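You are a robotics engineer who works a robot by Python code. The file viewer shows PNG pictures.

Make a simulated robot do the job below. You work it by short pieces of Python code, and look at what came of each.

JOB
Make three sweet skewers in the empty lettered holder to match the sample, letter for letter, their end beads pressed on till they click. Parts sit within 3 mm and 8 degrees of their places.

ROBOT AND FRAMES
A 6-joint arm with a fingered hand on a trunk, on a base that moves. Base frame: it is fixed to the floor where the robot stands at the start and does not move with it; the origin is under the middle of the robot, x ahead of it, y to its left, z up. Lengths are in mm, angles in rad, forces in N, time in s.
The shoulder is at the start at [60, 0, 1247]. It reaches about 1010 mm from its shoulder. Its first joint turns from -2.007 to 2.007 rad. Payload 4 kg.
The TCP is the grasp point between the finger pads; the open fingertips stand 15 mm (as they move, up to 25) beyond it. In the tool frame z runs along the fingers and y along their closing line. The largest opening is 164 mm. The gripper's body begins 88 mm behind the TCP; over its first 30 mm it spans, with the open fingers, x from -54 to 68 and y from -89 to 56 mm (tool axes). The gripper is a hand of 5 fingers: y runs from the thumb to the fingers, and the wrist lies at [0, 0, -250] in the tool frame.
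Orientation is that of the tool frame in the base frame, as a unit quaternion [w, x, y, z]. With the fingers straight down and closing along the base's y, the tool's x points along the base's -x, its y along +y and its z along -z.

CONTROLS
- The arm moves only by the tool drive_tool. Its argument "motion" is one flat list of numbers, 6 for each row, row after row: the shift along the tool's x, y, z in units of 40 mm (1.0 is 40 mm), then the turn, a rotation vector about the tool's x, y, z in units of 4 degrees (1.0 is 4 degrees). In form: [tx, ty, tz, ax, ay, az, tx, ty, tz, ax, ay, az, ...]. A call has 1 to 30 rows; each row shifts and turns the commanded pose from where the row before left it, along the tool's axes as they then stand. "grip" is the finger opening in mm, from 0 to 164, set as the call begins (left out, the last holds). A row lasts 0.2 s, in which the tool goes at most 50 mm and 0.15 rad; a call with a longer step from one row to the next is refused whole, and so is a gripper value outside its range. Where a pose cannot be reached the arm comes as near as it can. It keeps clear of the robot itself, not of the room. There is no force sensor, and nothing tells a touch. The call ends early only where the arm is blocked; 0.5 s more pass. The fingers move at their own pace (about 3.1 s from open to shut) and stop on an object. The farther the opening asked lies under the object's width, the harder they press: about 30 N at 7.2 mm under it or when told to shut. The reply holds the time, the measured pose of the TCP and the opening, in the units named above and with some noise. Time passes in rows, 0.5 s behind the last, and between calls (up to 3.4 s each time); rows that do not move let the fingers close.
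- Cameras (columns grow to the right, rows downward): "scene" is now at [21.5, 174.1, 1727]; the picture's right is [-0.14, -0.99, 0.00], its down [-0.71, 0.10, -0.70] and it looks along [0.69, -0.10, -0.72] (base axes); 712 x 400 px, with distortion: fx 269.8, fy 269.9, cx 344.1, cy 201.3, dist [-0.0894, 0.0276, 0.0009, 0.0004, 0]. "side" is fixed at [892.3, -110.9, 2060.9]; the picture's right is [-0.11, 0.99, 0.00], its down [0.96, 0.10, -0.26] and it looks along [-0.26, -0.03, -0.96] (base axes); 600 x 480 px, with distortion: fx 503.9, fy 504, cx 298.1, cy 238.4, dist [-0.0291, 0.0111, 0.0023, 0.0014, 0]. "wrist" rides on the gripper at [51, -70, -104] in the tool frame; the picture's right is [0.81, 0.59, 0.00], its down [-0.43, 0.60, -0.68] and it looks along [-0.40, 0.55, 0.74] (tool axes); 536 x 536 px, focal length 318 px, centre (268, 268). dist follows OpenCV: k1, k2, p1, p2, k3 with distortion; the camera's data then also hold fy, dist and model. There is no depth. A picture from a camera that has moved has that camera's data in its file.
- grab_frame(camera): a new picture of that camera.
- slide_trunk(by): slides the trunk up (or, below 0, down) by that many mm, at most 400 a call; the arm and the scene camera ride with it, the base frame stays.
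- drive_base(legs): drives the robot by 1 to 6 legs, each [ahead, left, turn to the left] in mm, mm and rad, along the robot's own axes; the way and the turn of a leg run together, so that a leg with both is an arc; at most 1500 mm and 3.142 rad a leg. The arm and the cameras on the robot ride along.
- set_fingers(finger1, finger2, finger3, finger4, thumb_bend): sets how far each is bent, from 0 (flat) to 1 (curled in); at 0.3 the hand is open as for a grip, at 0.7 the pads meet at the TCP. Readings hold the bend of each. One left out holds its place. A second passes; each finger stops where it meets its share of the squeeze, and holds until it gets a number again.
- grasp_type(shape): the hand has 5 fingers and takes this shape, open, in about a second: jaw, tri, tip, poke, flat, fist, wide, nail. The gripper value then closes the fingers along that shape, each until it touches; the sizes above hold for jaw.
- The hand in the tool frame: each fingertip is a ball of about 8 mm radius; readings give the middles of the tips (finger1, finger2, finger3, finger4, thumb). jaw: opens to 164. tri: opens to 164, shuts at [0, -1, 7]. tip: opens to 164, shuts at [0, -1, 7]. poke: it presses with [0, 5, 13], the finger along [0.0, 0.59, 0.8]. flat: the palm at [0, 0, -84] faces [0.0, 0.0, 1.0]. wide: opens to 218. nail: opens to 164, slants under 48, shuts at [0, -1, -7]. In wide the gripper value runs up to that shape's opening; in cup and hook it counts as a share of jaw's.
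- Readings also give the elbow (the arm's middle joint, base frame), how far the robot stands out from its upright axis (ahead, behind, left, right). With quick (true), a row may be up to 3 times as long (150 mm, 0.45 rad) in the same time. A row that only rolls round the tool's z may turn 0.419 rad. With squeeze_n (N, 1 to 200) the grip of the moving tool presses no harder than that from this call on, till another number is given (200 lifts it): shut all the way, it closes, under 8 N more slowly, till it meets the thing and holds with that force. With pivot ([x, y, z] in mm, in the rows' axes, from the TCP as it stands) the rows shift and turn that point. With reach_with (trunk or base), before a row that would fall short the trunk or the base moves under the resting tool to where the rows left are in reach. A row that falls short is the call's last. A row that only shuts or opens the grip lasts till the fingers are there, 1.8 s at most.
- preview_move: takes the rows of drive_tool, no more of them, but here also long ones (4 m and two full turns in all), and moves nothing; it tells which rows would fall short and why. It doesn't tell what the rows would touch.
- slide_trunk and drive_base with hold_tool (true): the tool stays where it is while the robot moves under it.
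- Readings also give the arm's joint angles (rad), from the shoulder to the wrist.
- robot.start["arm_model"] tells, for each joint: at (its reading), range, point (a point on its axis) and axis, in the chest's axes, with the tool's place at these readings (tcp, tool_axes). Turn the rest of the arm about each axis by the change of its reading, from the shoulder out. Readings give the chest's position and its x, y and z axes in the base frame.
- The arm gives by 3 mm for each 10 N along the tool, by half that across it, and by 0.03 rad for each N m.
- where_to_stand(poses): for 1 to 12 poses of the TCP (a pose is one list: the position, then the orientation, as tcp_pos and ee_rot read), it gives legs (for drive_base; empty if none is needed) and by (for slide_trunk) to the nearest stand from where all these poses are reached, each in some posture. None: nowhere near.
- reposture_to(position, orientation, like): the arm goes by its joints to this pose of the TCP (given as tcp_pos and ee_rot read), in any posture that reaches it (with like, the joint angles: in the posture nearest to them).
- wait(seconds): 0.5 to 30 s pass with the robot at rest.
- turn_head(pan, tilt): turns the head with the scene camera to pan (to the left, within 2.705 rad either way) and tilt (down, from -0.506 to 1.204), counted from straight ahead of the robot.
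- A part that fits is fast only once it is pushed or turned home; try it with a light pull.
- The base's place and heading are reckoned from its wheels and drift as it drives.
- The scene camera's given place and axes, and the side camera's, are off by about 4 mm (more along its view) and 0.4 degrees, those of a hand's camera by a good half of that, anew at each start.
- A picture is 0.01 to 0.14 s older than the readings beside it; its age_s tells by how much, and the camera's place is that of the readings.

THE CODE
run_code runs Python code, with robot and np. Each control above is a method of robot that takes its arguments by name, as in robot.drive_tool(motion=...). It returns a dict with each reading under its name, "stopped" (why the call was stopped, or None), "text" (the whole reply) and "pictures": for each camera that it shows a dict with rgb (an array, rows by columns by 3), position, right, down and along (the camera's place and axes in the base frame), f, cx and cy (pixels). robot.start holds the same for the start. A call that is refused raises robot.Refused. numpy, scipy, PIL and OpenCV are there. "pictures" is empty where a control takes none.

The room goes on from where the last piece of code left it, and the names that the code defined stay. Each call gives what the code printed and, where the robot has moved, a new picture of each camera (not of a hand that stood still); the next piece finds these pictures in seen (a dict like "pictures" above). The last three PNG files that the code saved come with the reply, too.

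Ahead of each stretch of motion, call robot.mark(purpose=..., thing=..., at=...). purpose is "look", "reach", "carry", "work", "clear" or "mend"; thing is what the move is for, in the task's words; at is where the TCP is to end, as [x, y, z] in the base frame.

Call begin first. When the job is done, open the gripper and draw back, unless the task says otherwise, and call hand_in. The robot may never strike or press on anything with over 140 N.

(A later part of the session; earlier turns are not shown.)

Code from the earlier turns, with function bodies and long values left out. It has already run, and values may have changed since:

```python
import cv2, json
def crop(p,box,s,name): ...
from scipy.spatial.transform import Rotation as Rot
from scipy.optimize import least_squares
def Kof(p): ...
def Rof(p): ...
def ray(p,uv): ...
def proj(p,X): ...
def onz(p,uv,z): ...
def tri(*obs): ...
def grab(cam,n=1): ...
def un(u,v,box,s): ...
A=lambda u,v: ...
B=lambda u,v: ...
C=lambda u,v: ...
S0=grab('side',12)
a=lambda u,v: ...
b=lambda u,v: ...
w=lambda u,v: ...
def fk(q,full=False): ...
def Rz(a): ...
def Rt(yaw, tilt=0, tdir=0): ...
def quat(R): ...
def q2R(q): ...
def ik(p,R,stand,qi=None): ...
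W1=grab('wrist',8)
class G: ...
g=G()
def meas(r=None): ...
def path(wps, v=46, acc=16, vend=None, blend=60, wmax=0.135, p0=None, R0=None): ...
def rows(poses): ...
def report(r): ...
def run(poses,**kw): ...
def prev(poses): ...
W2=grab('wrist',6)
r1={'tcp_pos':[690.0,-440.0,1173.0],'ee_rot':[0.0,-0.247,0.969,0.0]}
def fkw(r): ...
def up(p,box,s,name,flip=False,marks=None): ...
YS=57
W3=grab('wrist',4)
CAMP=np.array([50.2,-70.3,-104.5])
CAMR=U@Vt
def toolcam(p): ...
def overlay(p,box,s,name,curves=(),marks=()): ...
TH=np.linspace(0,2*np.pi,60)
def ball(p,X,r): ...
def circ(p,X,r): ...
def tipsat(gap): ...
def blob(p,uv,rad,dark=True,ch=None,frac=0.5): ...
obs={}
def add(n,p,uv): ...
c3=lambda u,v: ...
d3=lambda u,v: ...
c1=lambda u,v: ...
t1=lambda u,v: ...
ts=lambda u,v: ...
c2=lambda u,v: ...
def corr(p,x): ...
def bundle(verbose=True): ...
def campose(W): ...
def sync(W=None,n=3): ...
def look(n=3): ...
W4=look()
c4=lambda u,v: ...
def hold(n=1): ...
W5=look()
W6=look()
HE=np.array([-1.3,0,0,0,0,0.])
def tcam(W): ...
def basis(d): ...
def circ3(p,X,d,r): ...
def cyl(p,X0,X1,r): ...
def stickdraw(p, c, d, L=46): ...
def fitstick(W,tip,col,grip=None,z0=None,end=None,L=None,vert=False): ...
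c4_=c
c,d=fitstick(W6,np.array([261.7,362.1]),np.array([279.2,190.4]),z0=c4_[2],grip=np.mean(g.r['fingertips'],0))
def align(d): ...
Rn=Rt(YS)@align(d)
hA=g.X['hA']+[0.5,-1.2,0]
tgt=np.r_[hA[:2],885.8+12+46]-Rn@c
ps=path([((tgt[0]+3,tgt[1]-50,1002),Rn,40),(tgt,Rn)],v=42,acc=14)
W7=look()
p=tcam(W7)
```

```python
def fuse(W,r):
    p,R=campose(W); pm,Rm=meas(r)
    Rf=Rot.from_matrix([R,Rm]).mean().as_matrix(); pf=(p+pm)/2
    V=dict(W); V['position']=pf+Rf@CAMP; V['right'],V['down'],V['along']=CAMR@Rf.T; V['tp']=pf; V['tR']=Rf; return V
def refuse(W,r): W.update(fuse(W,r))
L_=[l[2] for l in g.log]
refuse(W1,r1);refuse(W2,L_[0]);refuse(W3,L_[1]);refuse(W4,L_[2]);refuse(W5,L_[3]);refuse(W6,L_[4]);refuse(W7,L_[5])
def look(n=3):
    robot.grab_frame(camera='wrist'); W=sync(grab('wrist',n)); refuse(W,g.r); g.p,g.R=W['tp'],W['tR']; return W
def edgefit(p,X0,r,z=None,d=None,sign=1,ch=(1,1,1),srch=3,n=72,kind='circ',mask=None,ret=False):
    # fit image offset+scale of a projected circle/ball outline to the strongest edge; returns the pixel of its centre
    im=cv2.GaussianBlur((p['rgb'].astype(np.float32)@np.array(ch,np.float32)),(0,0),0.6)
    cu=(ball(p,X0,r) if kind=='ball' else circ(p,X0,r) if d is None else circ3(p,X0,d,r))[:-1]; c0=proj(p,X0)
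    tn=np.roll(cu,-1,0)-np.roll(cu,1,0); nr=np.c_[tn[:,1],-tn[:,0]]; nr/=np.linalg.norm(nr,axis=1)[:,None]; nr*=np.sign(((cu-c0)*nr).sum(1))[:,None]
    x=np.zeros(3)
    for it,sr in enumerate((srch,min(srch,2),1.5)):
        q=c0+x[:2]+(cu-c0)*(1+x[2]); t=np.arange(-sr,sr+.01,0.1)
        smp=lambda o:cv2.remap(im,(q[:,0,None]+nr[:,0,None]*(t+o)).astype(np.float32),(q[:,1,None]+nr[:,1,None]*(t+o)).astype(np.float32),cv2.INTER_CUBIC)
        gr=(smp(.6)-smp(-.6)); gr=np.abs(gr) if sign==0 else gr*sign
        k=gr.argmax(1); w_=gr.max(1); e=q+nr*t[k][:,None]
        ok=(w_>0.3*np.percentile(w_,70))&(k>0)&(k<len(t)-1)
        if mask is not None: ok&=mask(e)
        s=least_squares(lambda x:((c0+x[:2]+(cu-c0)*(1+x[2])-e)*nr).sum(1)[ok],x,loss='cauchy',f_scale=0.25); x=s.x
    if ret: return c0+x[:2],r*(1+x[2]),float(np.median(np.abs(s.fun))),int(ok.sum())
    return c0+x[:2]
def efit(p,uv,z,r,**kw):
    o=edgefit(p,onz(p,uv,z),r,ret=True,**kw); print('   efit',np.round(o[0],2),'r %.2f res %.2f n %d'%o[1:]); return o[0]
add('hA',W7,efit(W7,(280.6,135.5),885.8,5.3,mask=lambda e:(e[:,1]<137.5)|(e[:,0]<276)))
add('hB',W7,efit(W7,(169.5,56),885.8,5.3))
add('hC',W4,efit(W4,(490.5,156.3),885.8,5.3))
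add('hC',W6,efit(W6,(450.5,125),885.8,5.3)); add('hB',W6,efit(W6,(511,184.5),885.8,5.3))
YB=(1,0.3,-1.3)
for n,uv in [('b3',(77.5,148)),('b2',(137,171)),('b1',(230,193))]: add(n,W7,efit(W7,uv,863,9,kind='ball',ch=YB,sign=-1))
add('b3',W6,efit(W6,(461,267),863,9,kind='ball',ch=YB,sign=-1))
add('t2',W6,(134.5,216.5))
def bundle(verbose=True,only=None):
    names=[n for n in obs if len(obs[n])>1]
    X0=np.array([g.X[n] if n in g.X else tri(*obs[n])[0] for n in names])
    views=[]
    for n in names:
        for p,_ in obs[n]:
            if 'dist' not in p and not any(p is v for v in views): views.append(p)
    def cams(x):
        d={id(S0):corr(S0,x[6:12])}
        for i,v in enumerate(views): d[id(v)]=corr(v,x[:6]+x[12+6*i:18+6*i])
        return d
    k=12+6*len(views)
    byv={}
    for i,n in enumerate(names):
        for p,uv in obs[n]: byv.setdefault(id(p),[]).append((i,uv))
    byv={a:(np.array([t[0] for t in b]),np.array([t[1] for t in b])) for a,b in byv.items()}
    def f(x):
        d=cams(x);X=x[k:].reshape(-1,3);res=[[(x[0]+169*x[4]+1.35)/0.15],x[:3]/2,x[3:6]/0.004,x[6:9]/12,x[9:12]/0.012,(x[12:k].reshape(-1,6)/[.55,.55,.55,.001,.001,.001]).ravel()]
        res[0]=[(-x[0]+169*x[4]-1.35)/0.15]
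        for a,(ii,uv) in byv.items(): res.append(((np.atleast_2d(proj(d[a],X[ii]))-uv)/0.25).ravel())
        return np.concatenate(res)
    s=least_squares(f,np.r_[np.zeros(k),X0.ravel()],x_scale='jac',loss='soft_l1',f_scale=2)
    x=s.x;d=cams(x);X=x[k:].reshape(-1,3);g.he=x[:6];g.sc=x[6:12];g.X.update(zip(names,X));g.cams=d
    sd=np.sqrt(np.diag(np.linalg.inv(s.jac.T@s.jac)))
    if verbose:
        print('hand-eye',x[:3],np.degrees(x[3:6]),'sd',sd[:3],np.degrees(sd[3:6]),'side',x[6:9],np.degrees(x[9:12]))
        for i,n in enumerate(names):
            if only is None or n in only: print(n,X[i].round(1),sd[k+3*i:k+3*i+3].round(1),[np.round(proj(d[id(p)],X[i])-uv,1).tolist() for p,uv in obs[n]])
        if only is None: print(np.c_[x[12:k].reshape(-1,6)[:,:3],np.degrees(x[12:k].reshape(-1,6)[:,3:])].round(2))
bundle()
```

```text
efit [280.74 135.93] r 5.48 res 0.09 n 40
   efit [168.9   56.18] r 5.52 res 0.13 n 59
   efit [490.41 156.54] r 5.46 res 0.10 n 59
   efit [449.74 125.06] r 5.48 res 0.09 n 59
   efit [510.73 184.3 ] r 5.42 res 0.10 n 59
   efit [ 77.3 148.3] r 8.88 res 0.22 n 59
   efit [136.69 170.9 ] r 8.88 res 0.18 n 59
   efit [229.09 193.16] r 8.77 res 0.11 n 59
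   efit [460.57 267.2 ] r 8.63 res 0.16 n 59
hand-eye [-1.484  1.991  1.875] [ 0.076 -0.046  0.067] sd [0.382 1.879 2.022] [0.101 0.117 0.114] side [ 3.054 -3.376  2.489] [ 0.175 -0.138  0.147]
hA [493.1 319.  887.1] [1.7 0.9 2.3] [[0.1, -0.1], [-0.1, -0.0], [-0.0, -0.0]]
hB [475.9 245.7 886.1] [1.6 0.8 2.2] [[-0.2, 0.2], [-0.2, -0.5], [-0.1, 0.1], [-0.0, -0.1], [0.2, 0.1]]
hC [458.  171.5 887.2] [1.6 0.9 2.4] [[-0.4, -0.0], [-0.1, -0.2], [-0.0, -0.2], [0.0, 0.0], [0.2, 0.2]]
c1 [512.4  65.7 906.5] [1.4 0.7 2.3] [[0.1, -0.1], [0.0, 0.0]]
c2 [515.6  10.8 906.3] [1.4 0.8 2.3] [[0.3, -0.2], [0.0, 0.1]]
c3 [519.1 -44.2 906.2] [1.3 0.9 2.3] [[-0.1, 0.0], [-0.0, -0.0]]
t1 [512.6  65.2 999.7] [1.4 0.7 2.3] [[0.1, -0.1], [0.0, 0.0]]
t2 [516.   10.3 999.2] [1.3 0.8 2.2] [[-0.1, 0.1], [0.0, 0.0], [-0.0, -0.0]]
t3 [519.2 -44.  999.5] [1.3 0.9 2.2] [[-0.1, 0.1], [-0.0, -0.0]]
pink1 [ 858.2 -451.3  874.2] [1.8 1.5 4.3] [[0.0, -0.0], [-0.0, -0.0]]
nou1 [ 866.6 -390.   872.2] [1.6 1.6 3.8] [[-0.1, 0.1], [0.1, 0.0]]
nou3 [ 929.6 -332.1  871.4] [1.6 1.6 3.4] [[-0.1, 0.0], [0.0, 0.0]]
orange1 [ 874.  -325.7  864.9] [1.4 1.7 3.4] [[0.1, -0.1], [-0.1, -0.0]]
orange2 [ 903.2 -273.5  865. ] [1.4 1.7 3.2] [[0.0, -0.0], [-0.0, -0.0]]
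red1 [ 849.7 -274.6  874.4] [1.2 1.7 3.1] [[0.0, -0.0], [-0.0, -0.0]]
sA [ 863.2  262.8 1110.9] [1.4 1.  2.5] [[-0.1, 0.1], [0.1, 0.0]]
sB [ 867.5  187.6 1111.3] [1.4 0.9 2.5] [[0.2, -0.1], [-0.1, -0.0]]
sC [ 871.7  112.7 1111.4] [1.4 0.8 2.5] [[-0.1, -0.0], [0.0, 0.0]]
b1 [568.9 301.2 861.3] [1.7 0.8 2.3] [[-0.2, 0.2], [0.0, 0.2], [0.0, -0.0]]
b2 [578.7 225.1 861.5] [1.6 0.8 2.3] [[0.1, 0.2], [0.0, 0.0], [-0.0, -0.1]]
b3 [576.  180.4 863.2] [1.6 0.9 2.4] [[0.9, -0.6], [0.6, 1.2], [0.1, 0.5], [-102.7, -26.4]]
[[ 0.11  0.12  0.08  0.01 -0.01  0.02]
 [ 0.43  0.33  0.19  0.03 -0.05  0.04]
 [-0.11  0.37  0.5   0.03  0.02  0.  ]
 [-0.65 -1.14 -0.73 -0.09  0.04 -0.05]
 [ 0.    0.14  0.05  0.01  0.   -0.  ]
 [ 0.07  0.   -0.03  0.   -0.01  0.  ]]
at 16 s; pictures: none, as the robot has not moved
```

```python
o=obs['b3'].pop(); add('b1',*o)
_b=bundle
import inspect
def bundle(verbose=True,only=None):
    names=[n for n in obs if len(obs[n])>1]
    X0=np.array([g.X[n] if n in g.X else tri(*obs[n])[0] for n in names])
    views=[]
    for n in names:
        for p,_ in obs[n]:
            if 'dist' not in p and not any(p is v for v in views): views.append(p)
    def cams(x):
        d={id(S0):corr(S0,x[6:12])}
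        for i,v in enumerate(views): d[id(v)]=corr(v,x[:6]+x[12+6*i:18+6*i])
        return d
    k=12+6*len(views)
    byv={}
    for i,n in enumerate(names):
        for p,uv in obs[n]: byv.setdefault(id(p),[]).append((i,uv))
    byv={a:(np.array([t[0] for t in b]),np.array([t[1] for t in b])) for a,b in byv.items()}
    def f(x):
        d=cams(x);X=x[k:].reshape(-1,3)
        res=[[(-x[0]+169*x[4]-1.35)/0.15,(-x[1]-140*x[3])/0.5],x[:3]/[2,2,1],x[3:6]/0.004,x[6:9]/12,x[9:12]/0.012,(x[12:k].reshape(-1,6)/[.55,.55,.55,.001,.001,.001]).ravel()]
        for a,(ii,uv) in byv.items(): res.append(((np.atleast_2d(proj(d[a],X[ii]))-uv)/0.25).ravel())
        return np.concatenate(res)
    s=least_squares(f,np.r_[np.zeros(k),X0.ravel()],x_scale='jac',loss='soft_l1',f_scale=2)
    x=s.x;d=cams(x);X=x[k:].reshape(-1,3);g.he=x[:6];g.sc=x[6:12];g.X.update(zip(names,X));g.cams=d
    sd=np.sqrt(np.diag(np.linalg.inv(s.jac.T@s.jac)))
    if verbose:
        print('hand-eye',x[:3],np.degrees(x[3:6]),'side',x[6:9],np.degrees(x[9:12]))
        for i,n in enumerate(names):
            if only is None or n in only: print(n,X[i].round(1),sd[k+3*i:k+3*i+3].round(1),[np.round(proj(d[id(p)],X[i])-uv,1).tolist() for p,uv in obs[n]])
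        if only is None: print(np.c_[x[12:k].reshape(-1,6)[:,:3],np.degrees(x[12:k].reshape(-1,6)[:,3:])].round(2))
bundle()
HE=g.he.copy()
def intool(W,X):
    c_=g.cams[id(W)]; t=tcam(W); return t['position']+Rof(t).T@Rof(c_)@(X-c_['position'])
c4_,_=fitstick(W4,np.array([270.5,352.9]),np.array([270.0,196.3]),vert=True)
c,d=fitstick(W7,np.array([261.3,363.2]),np.array([280.7,189.6]),z0=c4_[2],grip=np.mean(g.r['fingertips'],0))
h=intool(W7,g.X['hA']); print('peg end -> hole, base axes',W7['tR']@(h-(c+45*d)),'stick dir',np.degrees(W7['tR']@d)[:2])
p=tcam(W7)
overlay(W7,(235,100,335,210),10,'a.png',stickdraw(p,c,d,44)+[circ3(p,c+44*d,d,5),circ3(p,h,W7['tR'][2],5.5)])
```

```text
hand-eye [-1.764 -0.142  0.324] [ 0.092 -0.143  0.067] side [ 3.193 -6.367  0.346] [ 0.213 -0.041  0.128]
hA [490.8 317.6 886.5] [0.9 0.7 1.2] [[0.0, -0.2], [-0.1, -0.1], [-0.0, 0.0]]
hB [473.1 244.5 886.5] [0.8 0.6 1. ] [[0.0, -0.1], [0.2, -0.1], [-0.1, 0.1], [0.0, -0.0], [0.0, 0.1]]
hC [455.5 171.2 886.5] [0.8 0.7 1.2] [[0.0, -0.0], [-0.1, -0.0], [-0.0, -0.2], [0.0, 0.0], [0.0, 0.1]]
c1 [510.3  65.3 905.1] [0.8 0.5 1.1] [[0.1, -0.0], [0.0, 0.0]]
c2 [513.6  10.2 904.8] [0.8 0.6 1. ] [[0.2, -0.2], [0.0, 0.1]]
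c3 [517.2 -45.  904.7] [0.7 0.6 0.9] [[-0.1, 0.1], [-0.0, -0.0]]
t1 [510.5  64.7 998.7] [0.8 0.5 1. ] [[0.1, -0.1], [0.0, 0.0]]
t2 [514.1   9.7 998.2] [0.7 0.5 0.9] [[-0.1, 0.1], [0.1, 0.1], [-0.1, -0.1]]
t3 [517.4 -44.9 998.4] [0.7 0.6 0.9] [[-0.1, 0.1], [-0.0, -0.0]]
pink1 [ 856.8 -454.   875.2] [1.6 1.  3.6] [[0.0, -0.0], [-0.0, -0.0]]
nou1 [ 865.3 -392.8  872.7] [1.4 1.2 3. ] [[-0.1, 0.1], [0.1, 0.0]]
nou3 [ 928.4 -334.7  871.3] [1.4 1.3 2.5] [[-0.0, 0.0], [0.0, 0.0]]
orange1 [ 872.7 -328.3  865. ] [1.3 1.3 2.6] [[0.1, -0.1], [-0.1, -0.0]]
orange2 [ 901.9 -276.   864.8] [1.2 1.3 2.3] [[0.0, -0.0], [-0.0, -0.0]]
red1 [ 848.5 -277.2  874.3] [1.1 1.3 2.2] [[-0.0, 0.0], [0.0, 0.0]]
sA [ 861.5  262.4 1110.1] [1.  0.9 1.3] [[-0.0, 0.0], [0.0, 0.0]]
sB [ 865.9  187.  1110.3] [1.  0.8 1.4] [[0.2, -0.1], [-0.1, -0.0]]
sC [ 870.1  111.8 1110.5] [1.1 0.7 1.4] [[-0.1, -0.0], [0.0, 0.0]]
b1 [566.8 299.9 860.5] [0.9 0.6 1.1] [[-0.2, 0.1], [0.0, 0.2], [0.0, 0.1], [0.1, -0.2]]
b2 [576.5 223.6 860.7] [0.9 0.6 1. ] [[0.1, 0.1], [0.1, -0.0], [-0.0, -0.0]]
b3 [575.1 177.6 860. ] [0.8 0.6 1. ] [[0.0, 0.1], [-0.0, 0.1], [-0.0, -0.0]]
[[ 0.1   0.06 -0.04 -0.   -0.03  0.01]
 [ 0.06  0.26 -0.07  0.02  0.   -0.01]
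 [ 0.13  0.45  0.72  0.01  0.02  0.02]
 [-0.34 -1.3  -0.51 -0.03 -0.   -0.02]
 [ 0.08  0.15 -0.01  0.   -0.   -0.  ]
 [-0.06  0.05  0.08  0.    0.    0.  ]]
collar [-0.45  -1.373 43.875] dir deg [0.108 0.077] at grip [-0.515 -1.42   9.   ] res [-0.6  0.   0.3 -0.   0.6  0.4]
collar [ 6.486 -1.341 43.637] dir deg [ 8.468 -2.515] at grip [1.305 0.198 9.   ] res [ 0.1 -0.   0.  -0.  -0.8 -0.1 -0.3]
peg end -> hole, base axes [  1.859  -3.252 -12.353] stick dir [-0.893  0.375]
at 16 s; pictures: a.png
```

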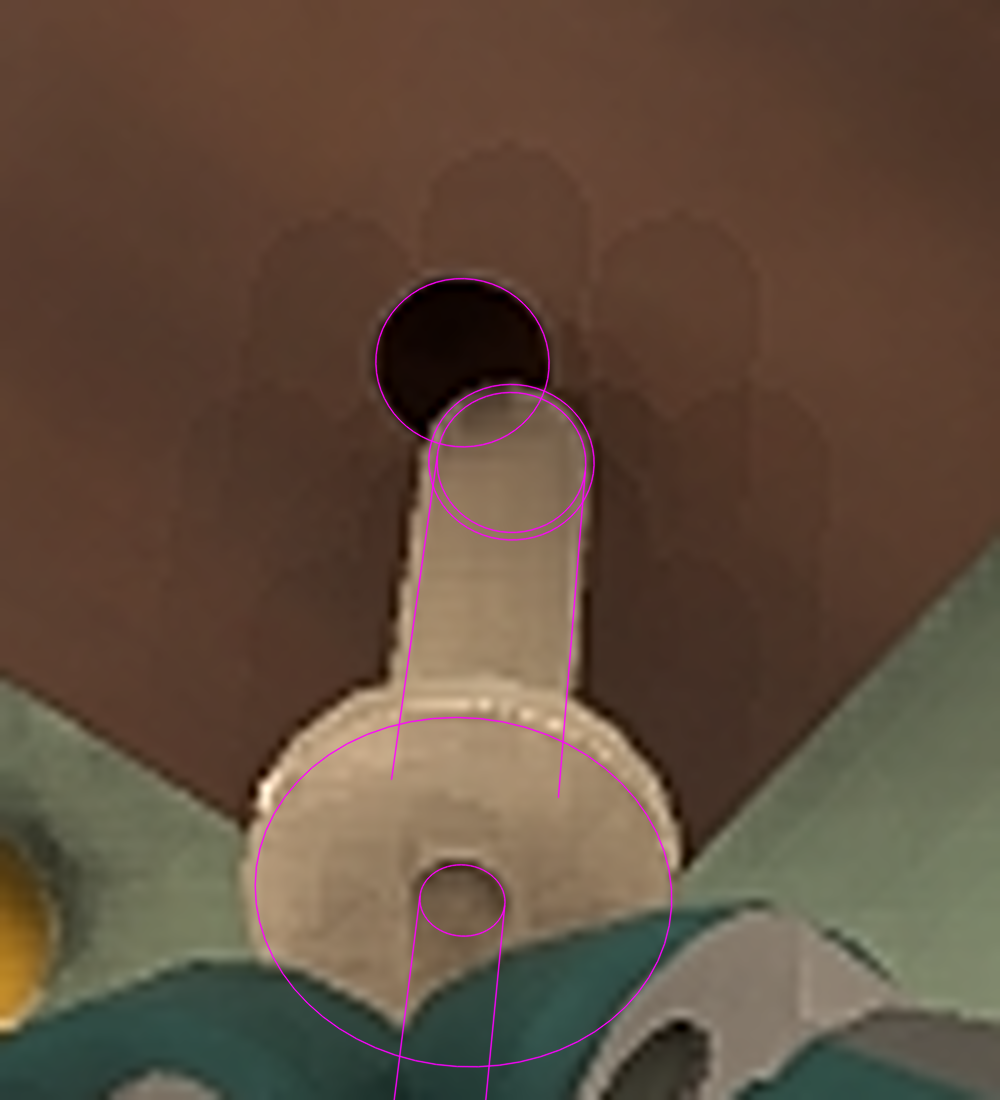

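```python
def pegmove(W,c,d,dxyz,tilt=True):
    # move so that the peg's end shifts by dxyz and the stick gets upright
    e=c+45*d; dw=W['tR']@d
    k=np.cross(dw,[0,0,-1.]); Q=Rot.from_rotvec(k).as_matrix() if tilt else np.eye(3)
    Rn=Q@g.cR; return g.cp+g.cR@e+dxyz-Rn@e,Rn
tp,Rn=pegmove(W7,c,d,np.array([1.86,-3.25,-8.5]))
r=run(path([(tp,Rn)],v=8,acc=6))
W8=look()
p=tcam(W8)
overlay(W8,(235,100,335,210),10,'a.png',[circ3(p,c+44*d,d,5),circ3(p,c,d,2.5)])
```

```text
t 17.1 stop None tcp [491.9 317.4 979. ] err [ 1.534  0.55  -0.172] rot err deg [ 0.19  -0.382 -0.217] gap 0.0 q [-0.843, 0.871, 0.0, 1.358, -0.195, 0.927, 0.471] chest z 1245.7
  tips [[10.0, -1.9, 8.0], [6.9, 5.5, 7.7], [-0.9, 6.5, 10.1], [-5.1, -0.3, 10.2], [-0.4, -8.1, 8.3]]
  cam-derived tcp [489.76 317.93 979.33] minus cmd [-0.61  1.08  0.16] rot [ 0.16 -0.25 -0.3 ]
at 17 s; pictures: scene, wrist, side, a.png
```

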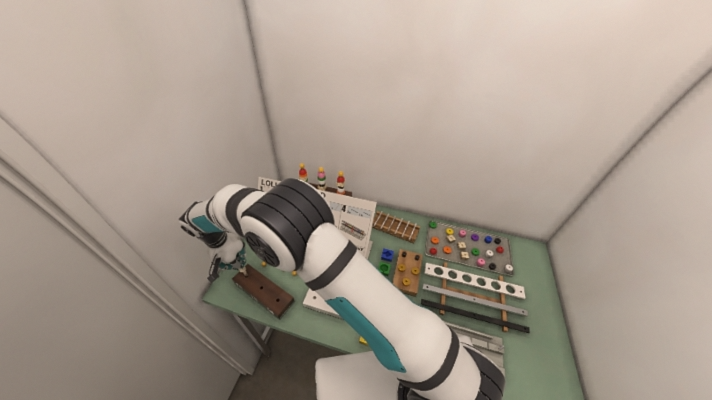

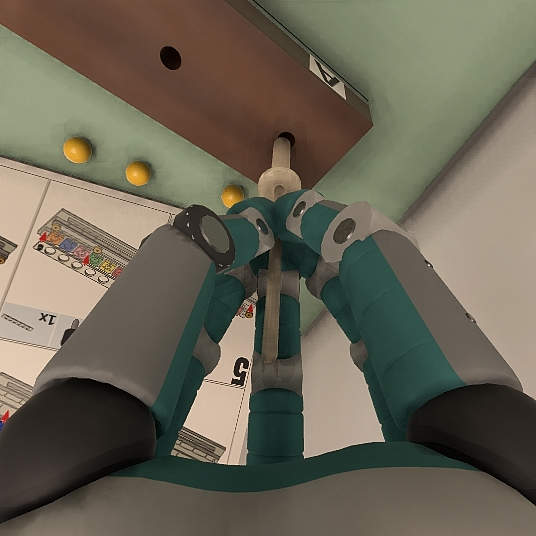

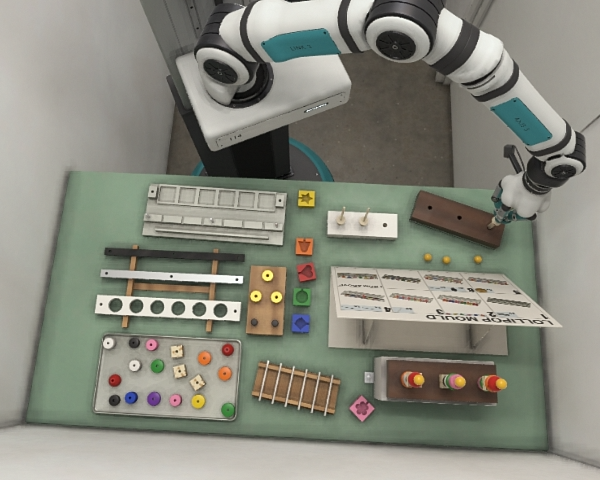

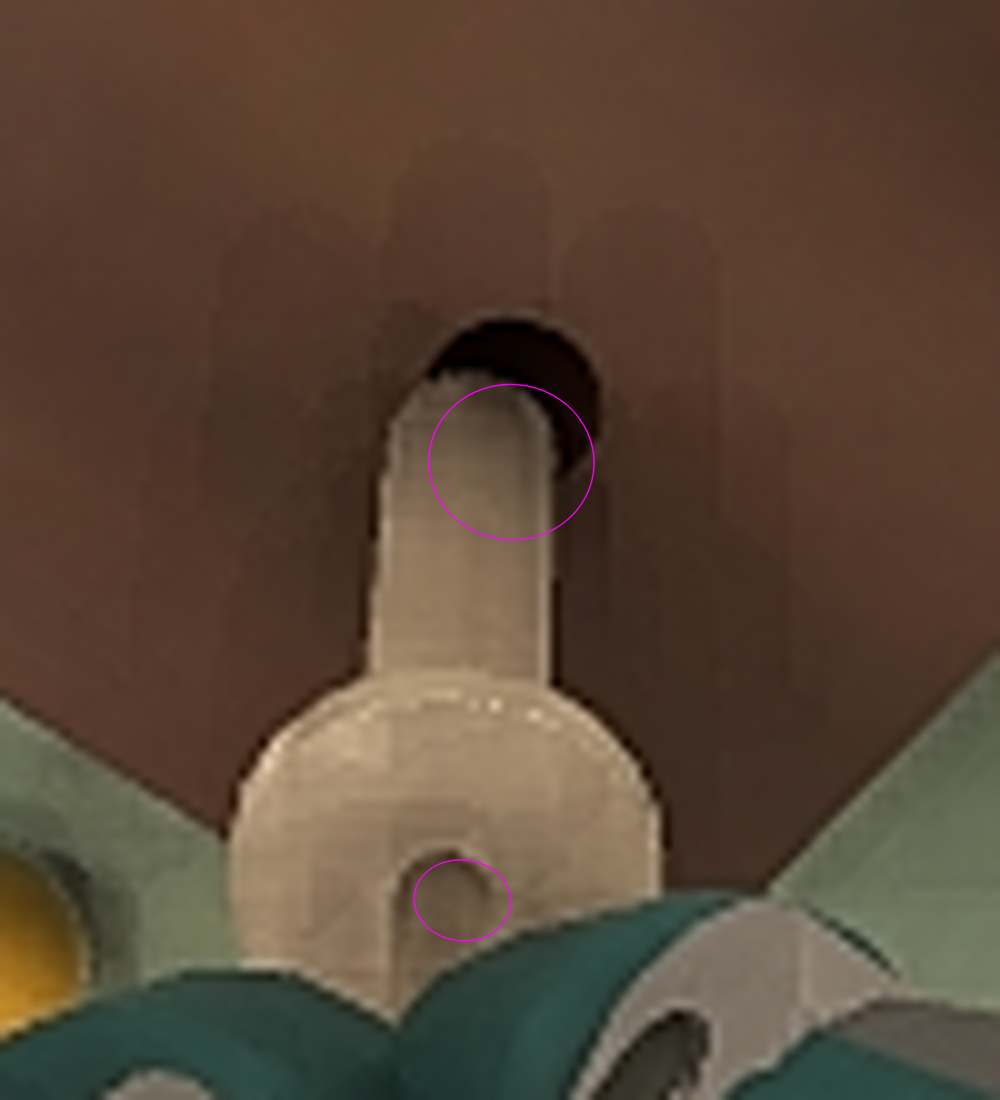

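```python
def modelfit(W,x0,curves,prior,srs=(6,3,1.5,1.2),show=None):
    # curves(x)-> list of Nx2 polylines (visible parts); fit to the strongest colour edges
    im=cv2.GaussianBlur(W['rgb'].astype(np.float32),(0,0),0.7); x=np.array(x0,float)
    for sr in srs:
        cs=curves(x); q=np.vstack(cs); tn=np.vstack([np.gradient(c_,axis=0) for c_ in cs]); nr=np.c_[tn[:,1],-tn[:,0]]; nr/=np.linalg.norm(nr,axis=1)[:,None]
        t=np.arange(-sr,sr+.01,0.1)
        smp=lambda o:cv2.remap(im,(q[:,0,None]+nr[:,0,None]*(t+o)).astype(np.float32),(q[:,1,None]+nr[:,1,None]*(t+o)).astype(np.float32),cv2.INTER_CUBIC)
        gr=np.linalg.norm(smp(.7)-smp(-.7),axis=2); k=gr.argmax(1); e=q+nr*t[k][:,None]; ok=(k>0)&(k<len(t)-1)&(gr.max(1)>8)
        s=least_squares(lambda x:np.r_[((np.vstack(curves(x))-e)*nr).sum(1)[ok]/0.5,prior(x)],x,loss='cauchy',f_scale=max(0.7,sr/2),x_scale='jac'); x=s.x
    return x,float(np.median(np.abs(s.fun[:ok.sum()]))*0.5),int(ok.sum()),len(ok)
def arc(p,X,d,r,a0,a1,n=20):
    # angles measured from the side that faces the camera
    e1=p['position']-X; e1=e1-d*(e1@d); e1/=np.linalg.norm(e1); e2=np.cross(d,e1); a=np.radians(np.linspace(a0,a1,n))
    return proj(p,X+r*(np.outer(np.cos(a),e1)+np.outer(np.sin(a),e2)))
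def sides(p,X0,X1,r0,r1=None,n=12):
    r1=r0 if r1 is None else r1
    d=(X1-X0)/np.linalg.norm(X1-X0);nn=np.cross(d,X0-p['position']);nn/=np.linalg.norm(nn)
    return [proj(p,np.linspace(X0+s*r0*nn,X1+s*r1*nn,n)) for s in (-1,1)]
def cd(x): d=np.r_[x[3:5],1]; return x[:3],d/np.linalg.norm(d)
def autostick(W,c,d,z0,peg=True,name='a.png'):
    p=tcam(W); grip=np.mean(g.r['fingertips'],0)
    def curves(x):
        c,d=cd(x)
        out=[arc(p,c+3*d,d,11,30,85,14),arc(p,c+3*d,d,11,-85,-30,14)]+sides(p,c-65*d,c-89*d,2.5,n=14)+sides(p,c-91*d,c-93.5*d,2.2,1.4,n=4)+[arc(p,c-94*d,d,1.25,130,230,6)]
        if peg: out+=sides(p,c+22*d,c+42*d,5,n=12)
        return out
    def prior(x):
        c,d=cd(x); gp=c+d*(grip[2]-c[2])/d[2]
        return np.r_[(gp[:2]-grip[:2])/0.7,(c[2]-z0)/0.3]
    x,res,n,N=modelfit(W,np.r_[c,d[:2]/d[2]],curves,prior); c,d=cd(x)
    print('stick: collar',c,'dir',np.degrees(d[:2]),'res %.2f n %d/%d'%(res,n,N),'world tilt',np.degrees(W['tR']@d)[:2])
    overlay(W,(225,110,335,380),5,name,curves(x)+[circ3(p,c+44*d,d,5)])
    return c,d
c7,d7=autostick(W7,c,d,c4_[2],name='b.png')
c,d=fitstick(W8,np.array([269,362]),np.array([279.0,188.7]),z0=c4_[2])
c,d=autostick(W8,c,d,c4_[2])
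add('hA',W8,efit(W8,(286,140.3),886.5,5.5,mask=lambda e:(e[:,1]<136.5)|(e[:,0]>291)))
add('hB',W8,efit(W8,(170.5,58),886.5,5.5))
for n,uv in [('b3',(77,150)),('b2',(138,173)),('b1',(232,196))]: add(n,W8,efit(W8,uv,860.5,9,kind='ball',ch=YB,sign=-1))
bundle(only=['hA']); HE=g.he.copy()
h=intool(W8,g.X['hA']); dd=W8['tR']@(h-(c+45*d)); print('peg end -> hole',dd)
```

```text
stick: collar [ 7.162 -2.769 40.805] dir [ 6.682 -0.626] res 0.13 n 93/94 world tilt [1.654 0.97 ]
collar [ 5.979 -2.171 43.875] dir deg [ 6.62  -3.493] at grip [ 1.914 -0.026  9.   ] res [ 0.  0.  0. -0.  0.]
stick: collar [ 6.476 -3.058 41.856] dir [ 5.298 -1.647] res 0.11 n 85/94 world tilt [ 3.31  -0.969]
   efit [285.54 140.29] r 5.55 res 0.08 n 34
   efit [170.23  57.93] r 5.47 res 0.10 n 59
   efit [ 77.11 150.13] r 8.97 res 0.17 n 59
   efit [137.38 173.33] r 8.84 res 0.22 n 59
   efit [231.99 196.21] r 8.77 res 0.19 n 50
hand-eye [-1.729 -0.118  0.382] [ 0.087 -0.131  0.079] side [ 3.489 -6.327  0.391] [ 0.213 -0.025  0.121]
hA [490.8 317.6 886.3] [0.9 0.5 1.1] [[0.0, -0.1], [-0.1, -0.1], [-0.0, 0.0], [0.0, -0.0]]
peg end -> hole [-1.933  1.499 -5.8  ]
at 17 s; pictures: b.png, a.png
```

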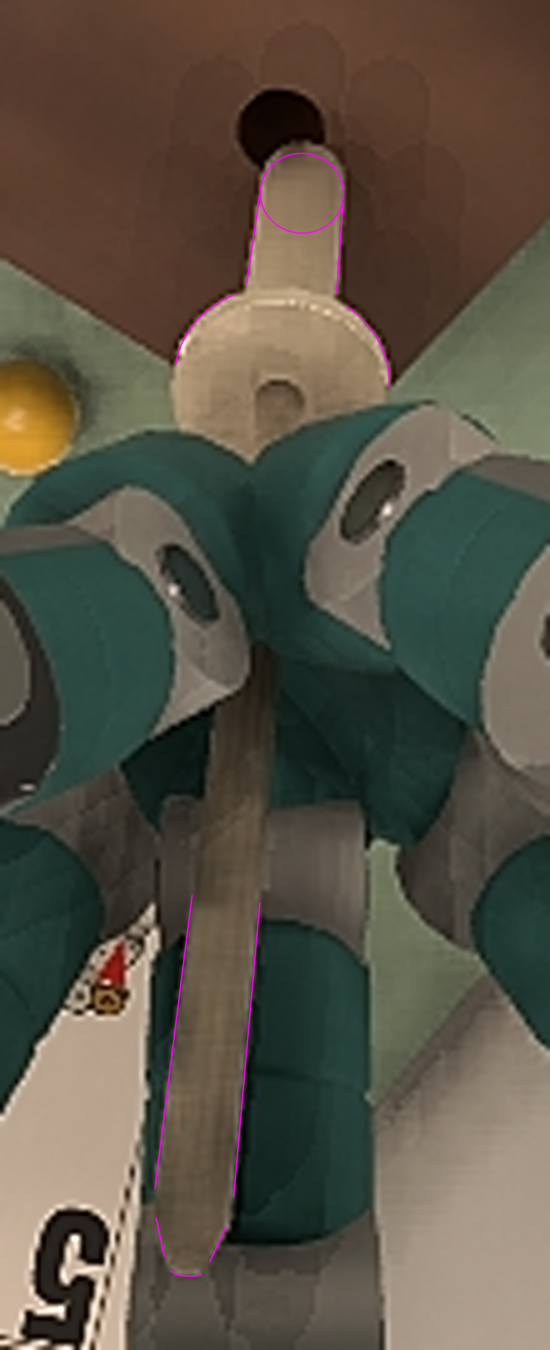

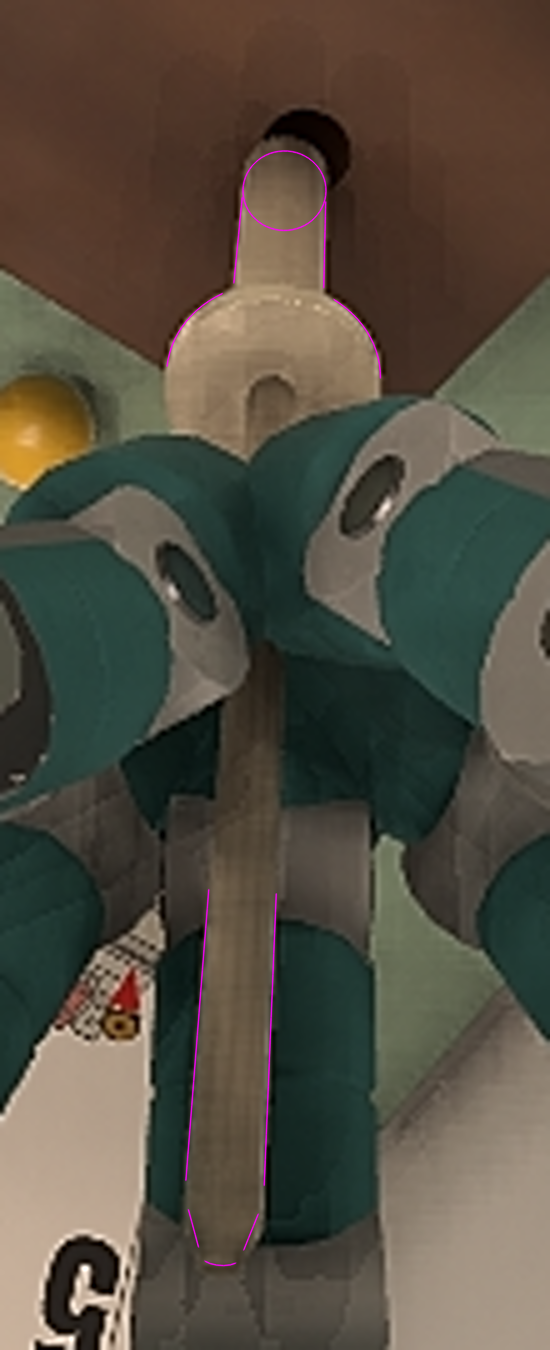

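```python
c2_,d2_=fitstick(W8,np.array([269.1,361.2]),np.array([279.0,188.7]),z0=c4_[2],grip=np.mean(g.r['fingertips'],0))
dd2=W8['tR']@(h-(c2_+45*d2_)); print(dd2,np.degrees(W8['tR']@d2_))
dxy=(dd+dd2)[:2]/2; cm=(c+c2_)/2; dm=(d+d2_)/2; dm/=np.linalg.norm(dm)
tp,Rn=pegmove(W8,cm,dm,np.r_[dxy,0],tilt=False)
r=run([(tp,Rn),(tp+[0,0,-2],Rn),(tp+[0,0,-6],Rn),(tp+[0,0,-10],Rn)])
W9=look()
up(W9,(225,110,335,380),5,'a.png')
```

```text
collar [ 5.923 -2.087 44.005] dir deg [ 6.431 -3.282] at grip [ 1.962 -0.066  9.   ] res [ 0.   0.   0.   0.  -0.2 -0.4  0.2]
[-1.786  1.664 -3.758] [  1.456  -1.711 -57.252]
t 18.4 stop None tcp [488.6 317.9 968.5] err [ 0.093 -0.531 -0.672] rot err deg [ 0.19  -0.382 -0.217] gap 0.0 q [-0.846, 0.89, 0.0, 1.353, -0.199, 0.913, 0.478] chest z 1245.7
  tips [[10.0, -1.9, 8.0], [6.9, 5.5, 7.7], [-0.9, 6.5, 10.1], [-5.1, -0.3, 10.2], [-0.4, -8.1, 8.3]]
  cam-derived tcp [488.32 317.69 968.77] minus cmd [-0.19 -0.74 -0.4 ] rot [ 0.24 -0.38 -0.22]
at 18 s; pictures: scene, wrist, side, a.png
```

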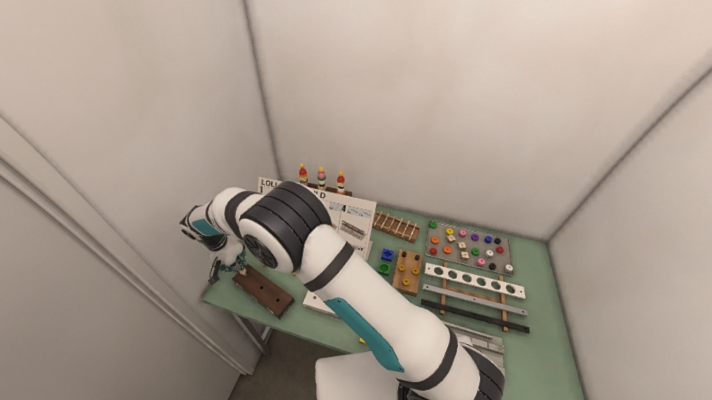

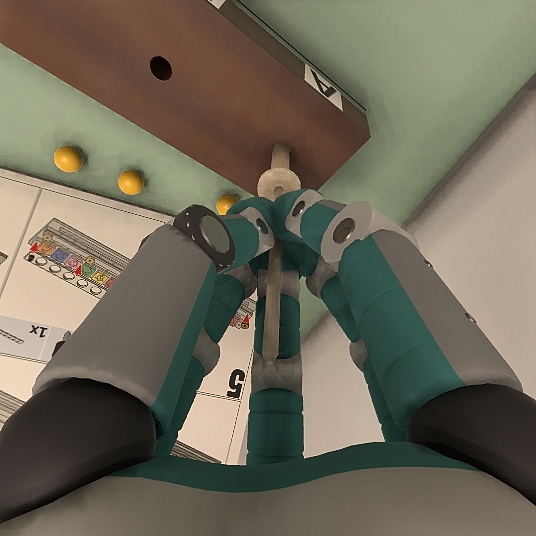

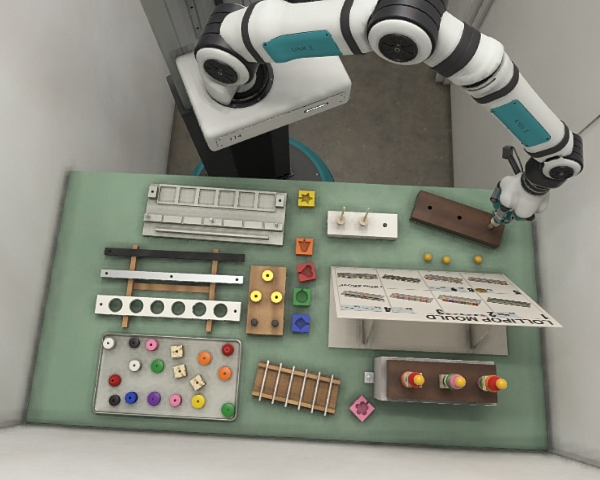

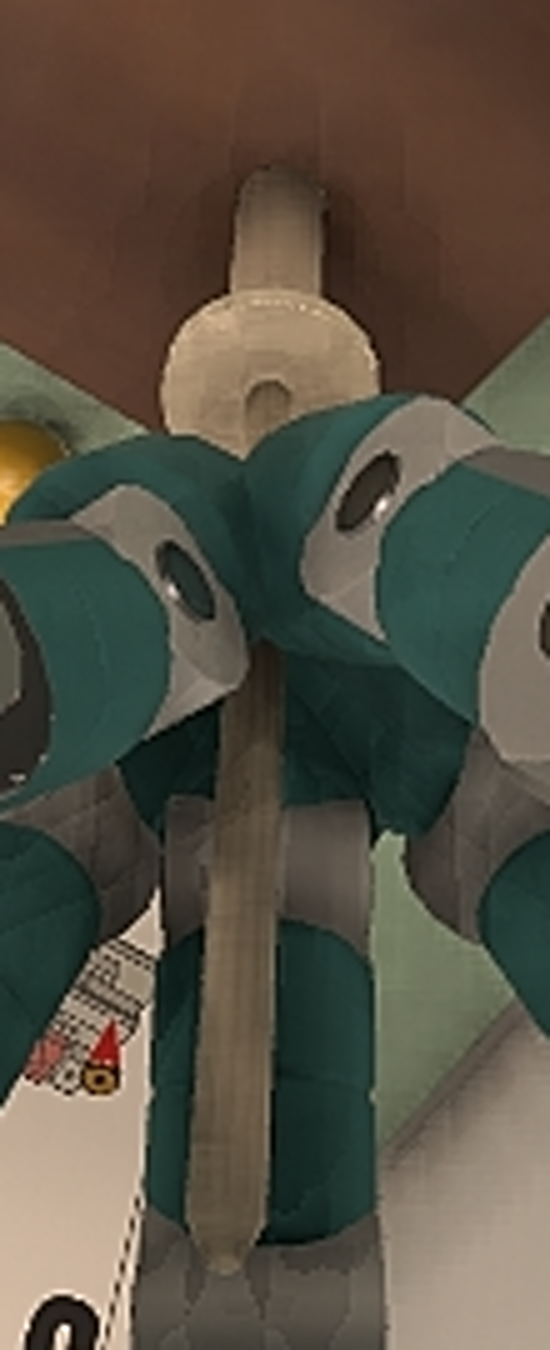

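```python
Wc2=g.cams[id(W2)]
def zat(p,uv,xy,r):
    o,v=ray(p,uv); D=np.linalg.norm(xy-o[:2])-r; return o[2]+v[2]*D/np.linalg.norm(v[:2])
A_=g.X['sA'][:2];B_=g.X['sB'][:2];C_=g.X['sC'][:2]
print('holder top',zat(Wc2,c2(380,760),A_,5.5),zat(Wc2,c2(803,925),B_,5.5),zat(Wc2,c2(1293,1100),C_,5.5))
print('collar bottom',zat(Wc2,c2(345,717),A_,11))
Zs=1000
cur=[]
def stack(xy,z,items):
    out=[]
    for r_,h_ in items:
        out+=[circ(Wc2,np.r_[xy,z],r_),circ(Wc2,np.r_[xy,z+h_],r_)];z+=h_
    return out
for n,uv,xy,r_ in [('A pink bot',c2(338,705),A_,13),('A green bot',c2(292,626),A_,15),('A orange bot',c2(240,485),A_,15),('A red bot',c2(215,418),A_,13),
  ('B black bot',c2(772,792),B_,12),('B white bot',c2(762,737),B_,13),('B green bot',c2(748,648),B_,15),('B pink bot',c2(742,578),B_,13),('B pink top',c2(728,462),B_,13),
  ('C orange bot',c2(1302,1084),C_,15),('C white bot',c2(1312,1025),C_,13),('C black bot',c2(1322,932),C_,12),('C red bot',c2(1345,785),C_,13)]:
    print(n,round(zat(Wc2,uv,xy,r_),1))
for n,uv in [('sA',c2(153,143)),('sB',c2(712,306)),('sC',c2(1371,500))]: efit(Wc2,uv,g.X[n][2],9,kind='ball',ch=(0,0,1),sign=0)
print('collar now', g.p+g.R@cm)
```

```text
holder top 996.0519884609027 995.377474423545 996.925690377907
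collar bottom 1014.5571824065178
A pink bot 1019.8
A green bot 1040.5
A orange bot 1068.0
A red bot 1078.1
B black bot 1037.3
B white bot 1050.4
B green bot 1070.1
B pink bot 1080.2
B pink top 1099.2
C orange bot 1018.9
C white bot 1030.1
C black bot 1049.5
C red bot 1080.0
   efit [401.91 323.8 ] r 8.84 res 0.25 n 56
   efit [322.57 300.73] r 8.78 res 0.14 n 54
   efit [228.77 272.95] r 8.76 res 0.17 n 54
collar now [488.448 317.187 925.189]
at 18 s; pictures: none, as the robot has not moved
```

```python
r=run(path([(g.cp+[1.0,0.4,-16],None)],v=10,acc=8))
W=look(); up(W,(225,110,335,380),4,'a.png')
```

```text
t 19.5 stop None tcp [489.7 318.6 954.9] err [ 0.193 -0.231  1.728] rot err deg [ 0.19  -0.382 -0.217] gap 0.0 q [-0.845, 0.918, 0.0, 1.344, -0.202, 0.895, 0.482] chest z 1245.7
  tips [[10.0, -1.9, 8.0], [6.9, 5.5, 7.7], [-0.9, 6.5, 10.1], [-6.2, -1.5, 10.0], [-0.4, -8.1, 8.3]]
  cam-derived tcp [490.74 318.6  954.97] minus cmd [ 1.24 -0.23  1.8 ] rot [ 0.25 -0.44 -0.28]
at 19 s; pictures: scene, wrist, side, a.png
```

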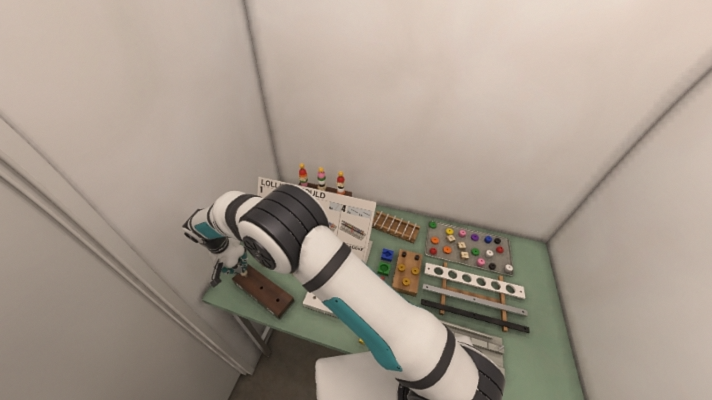

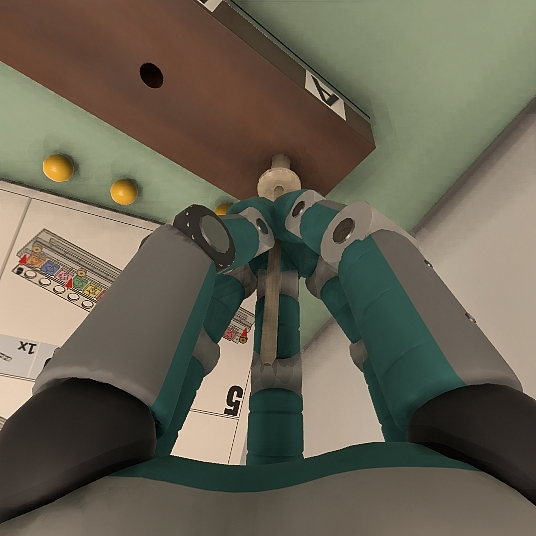

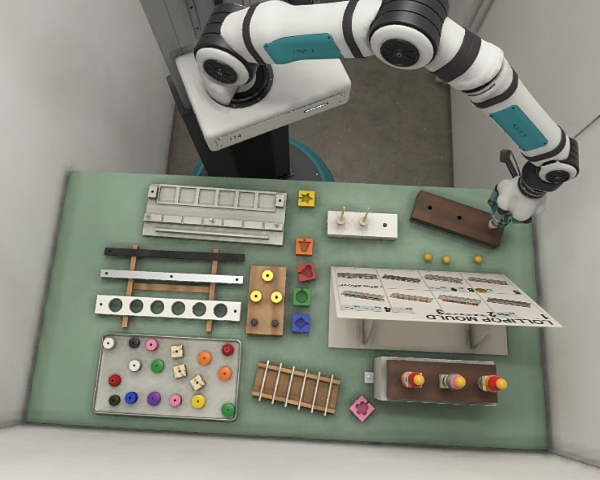

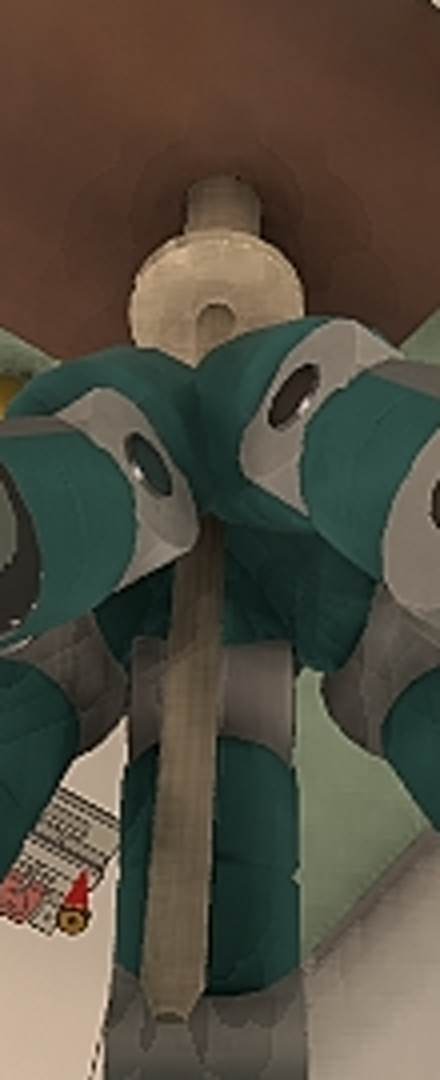

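```python
robot.mark(purpose='clear',thing='stick in A',at=[490,319,1030])
s2=(g.X['c2']*0.6+g.X['t2']*0.4)[:2]
full=path([(np.r_[g.cp[:2],1036],g.cR,22),(np.r_[s2,1036],Rt(YS),25),(np.r_[s2,944],Rt(YS))],v=44,acc=14)
print(len(full)); 
def chunks(ps): return ps
robot.mark(purpose='reach',thing='stick for B (after letting go of the stick in A)',at=[float(s2[0]),float(s2[1]),944])
r=run(hold(1)+full,grip=24)
W10=look(); S4=grab('side',6)
overlay(W10,(170,100,370,380),4,'a.png',[],[proj(tcam(W10),[0,0,z]) for z in (-54,7,39)])
up(S4,(400,170,530,270),8,'b.png')
```

```text
14
t 23.9 stop None tcp [513.5  11.5 942.4] err [-0.324  1.541 -1.6  ] rot err deg [ 0.11  -0.033  0.008] gap 25.1 q [-0.483, 0.419, 0.0, 2.337, -0.002, 0.38, -0.01] chest z 1246.3
  tips [[18.9, -6.1, 6.7], [12.0, 16.3, 6.6], [-11.0, 16.9, 7.2], [-18.6, -6.5, 6.0], [0.2, -20.4, 5.9]]
  cam-derived tcp [512.81  10.45 944.3 ] minus cmd [-1.01  0.49  0.3 ] rot [ 0.11 -0.24  0.02]
at 24 s; pictures: scene, wrist, side, a.png, b.png
```

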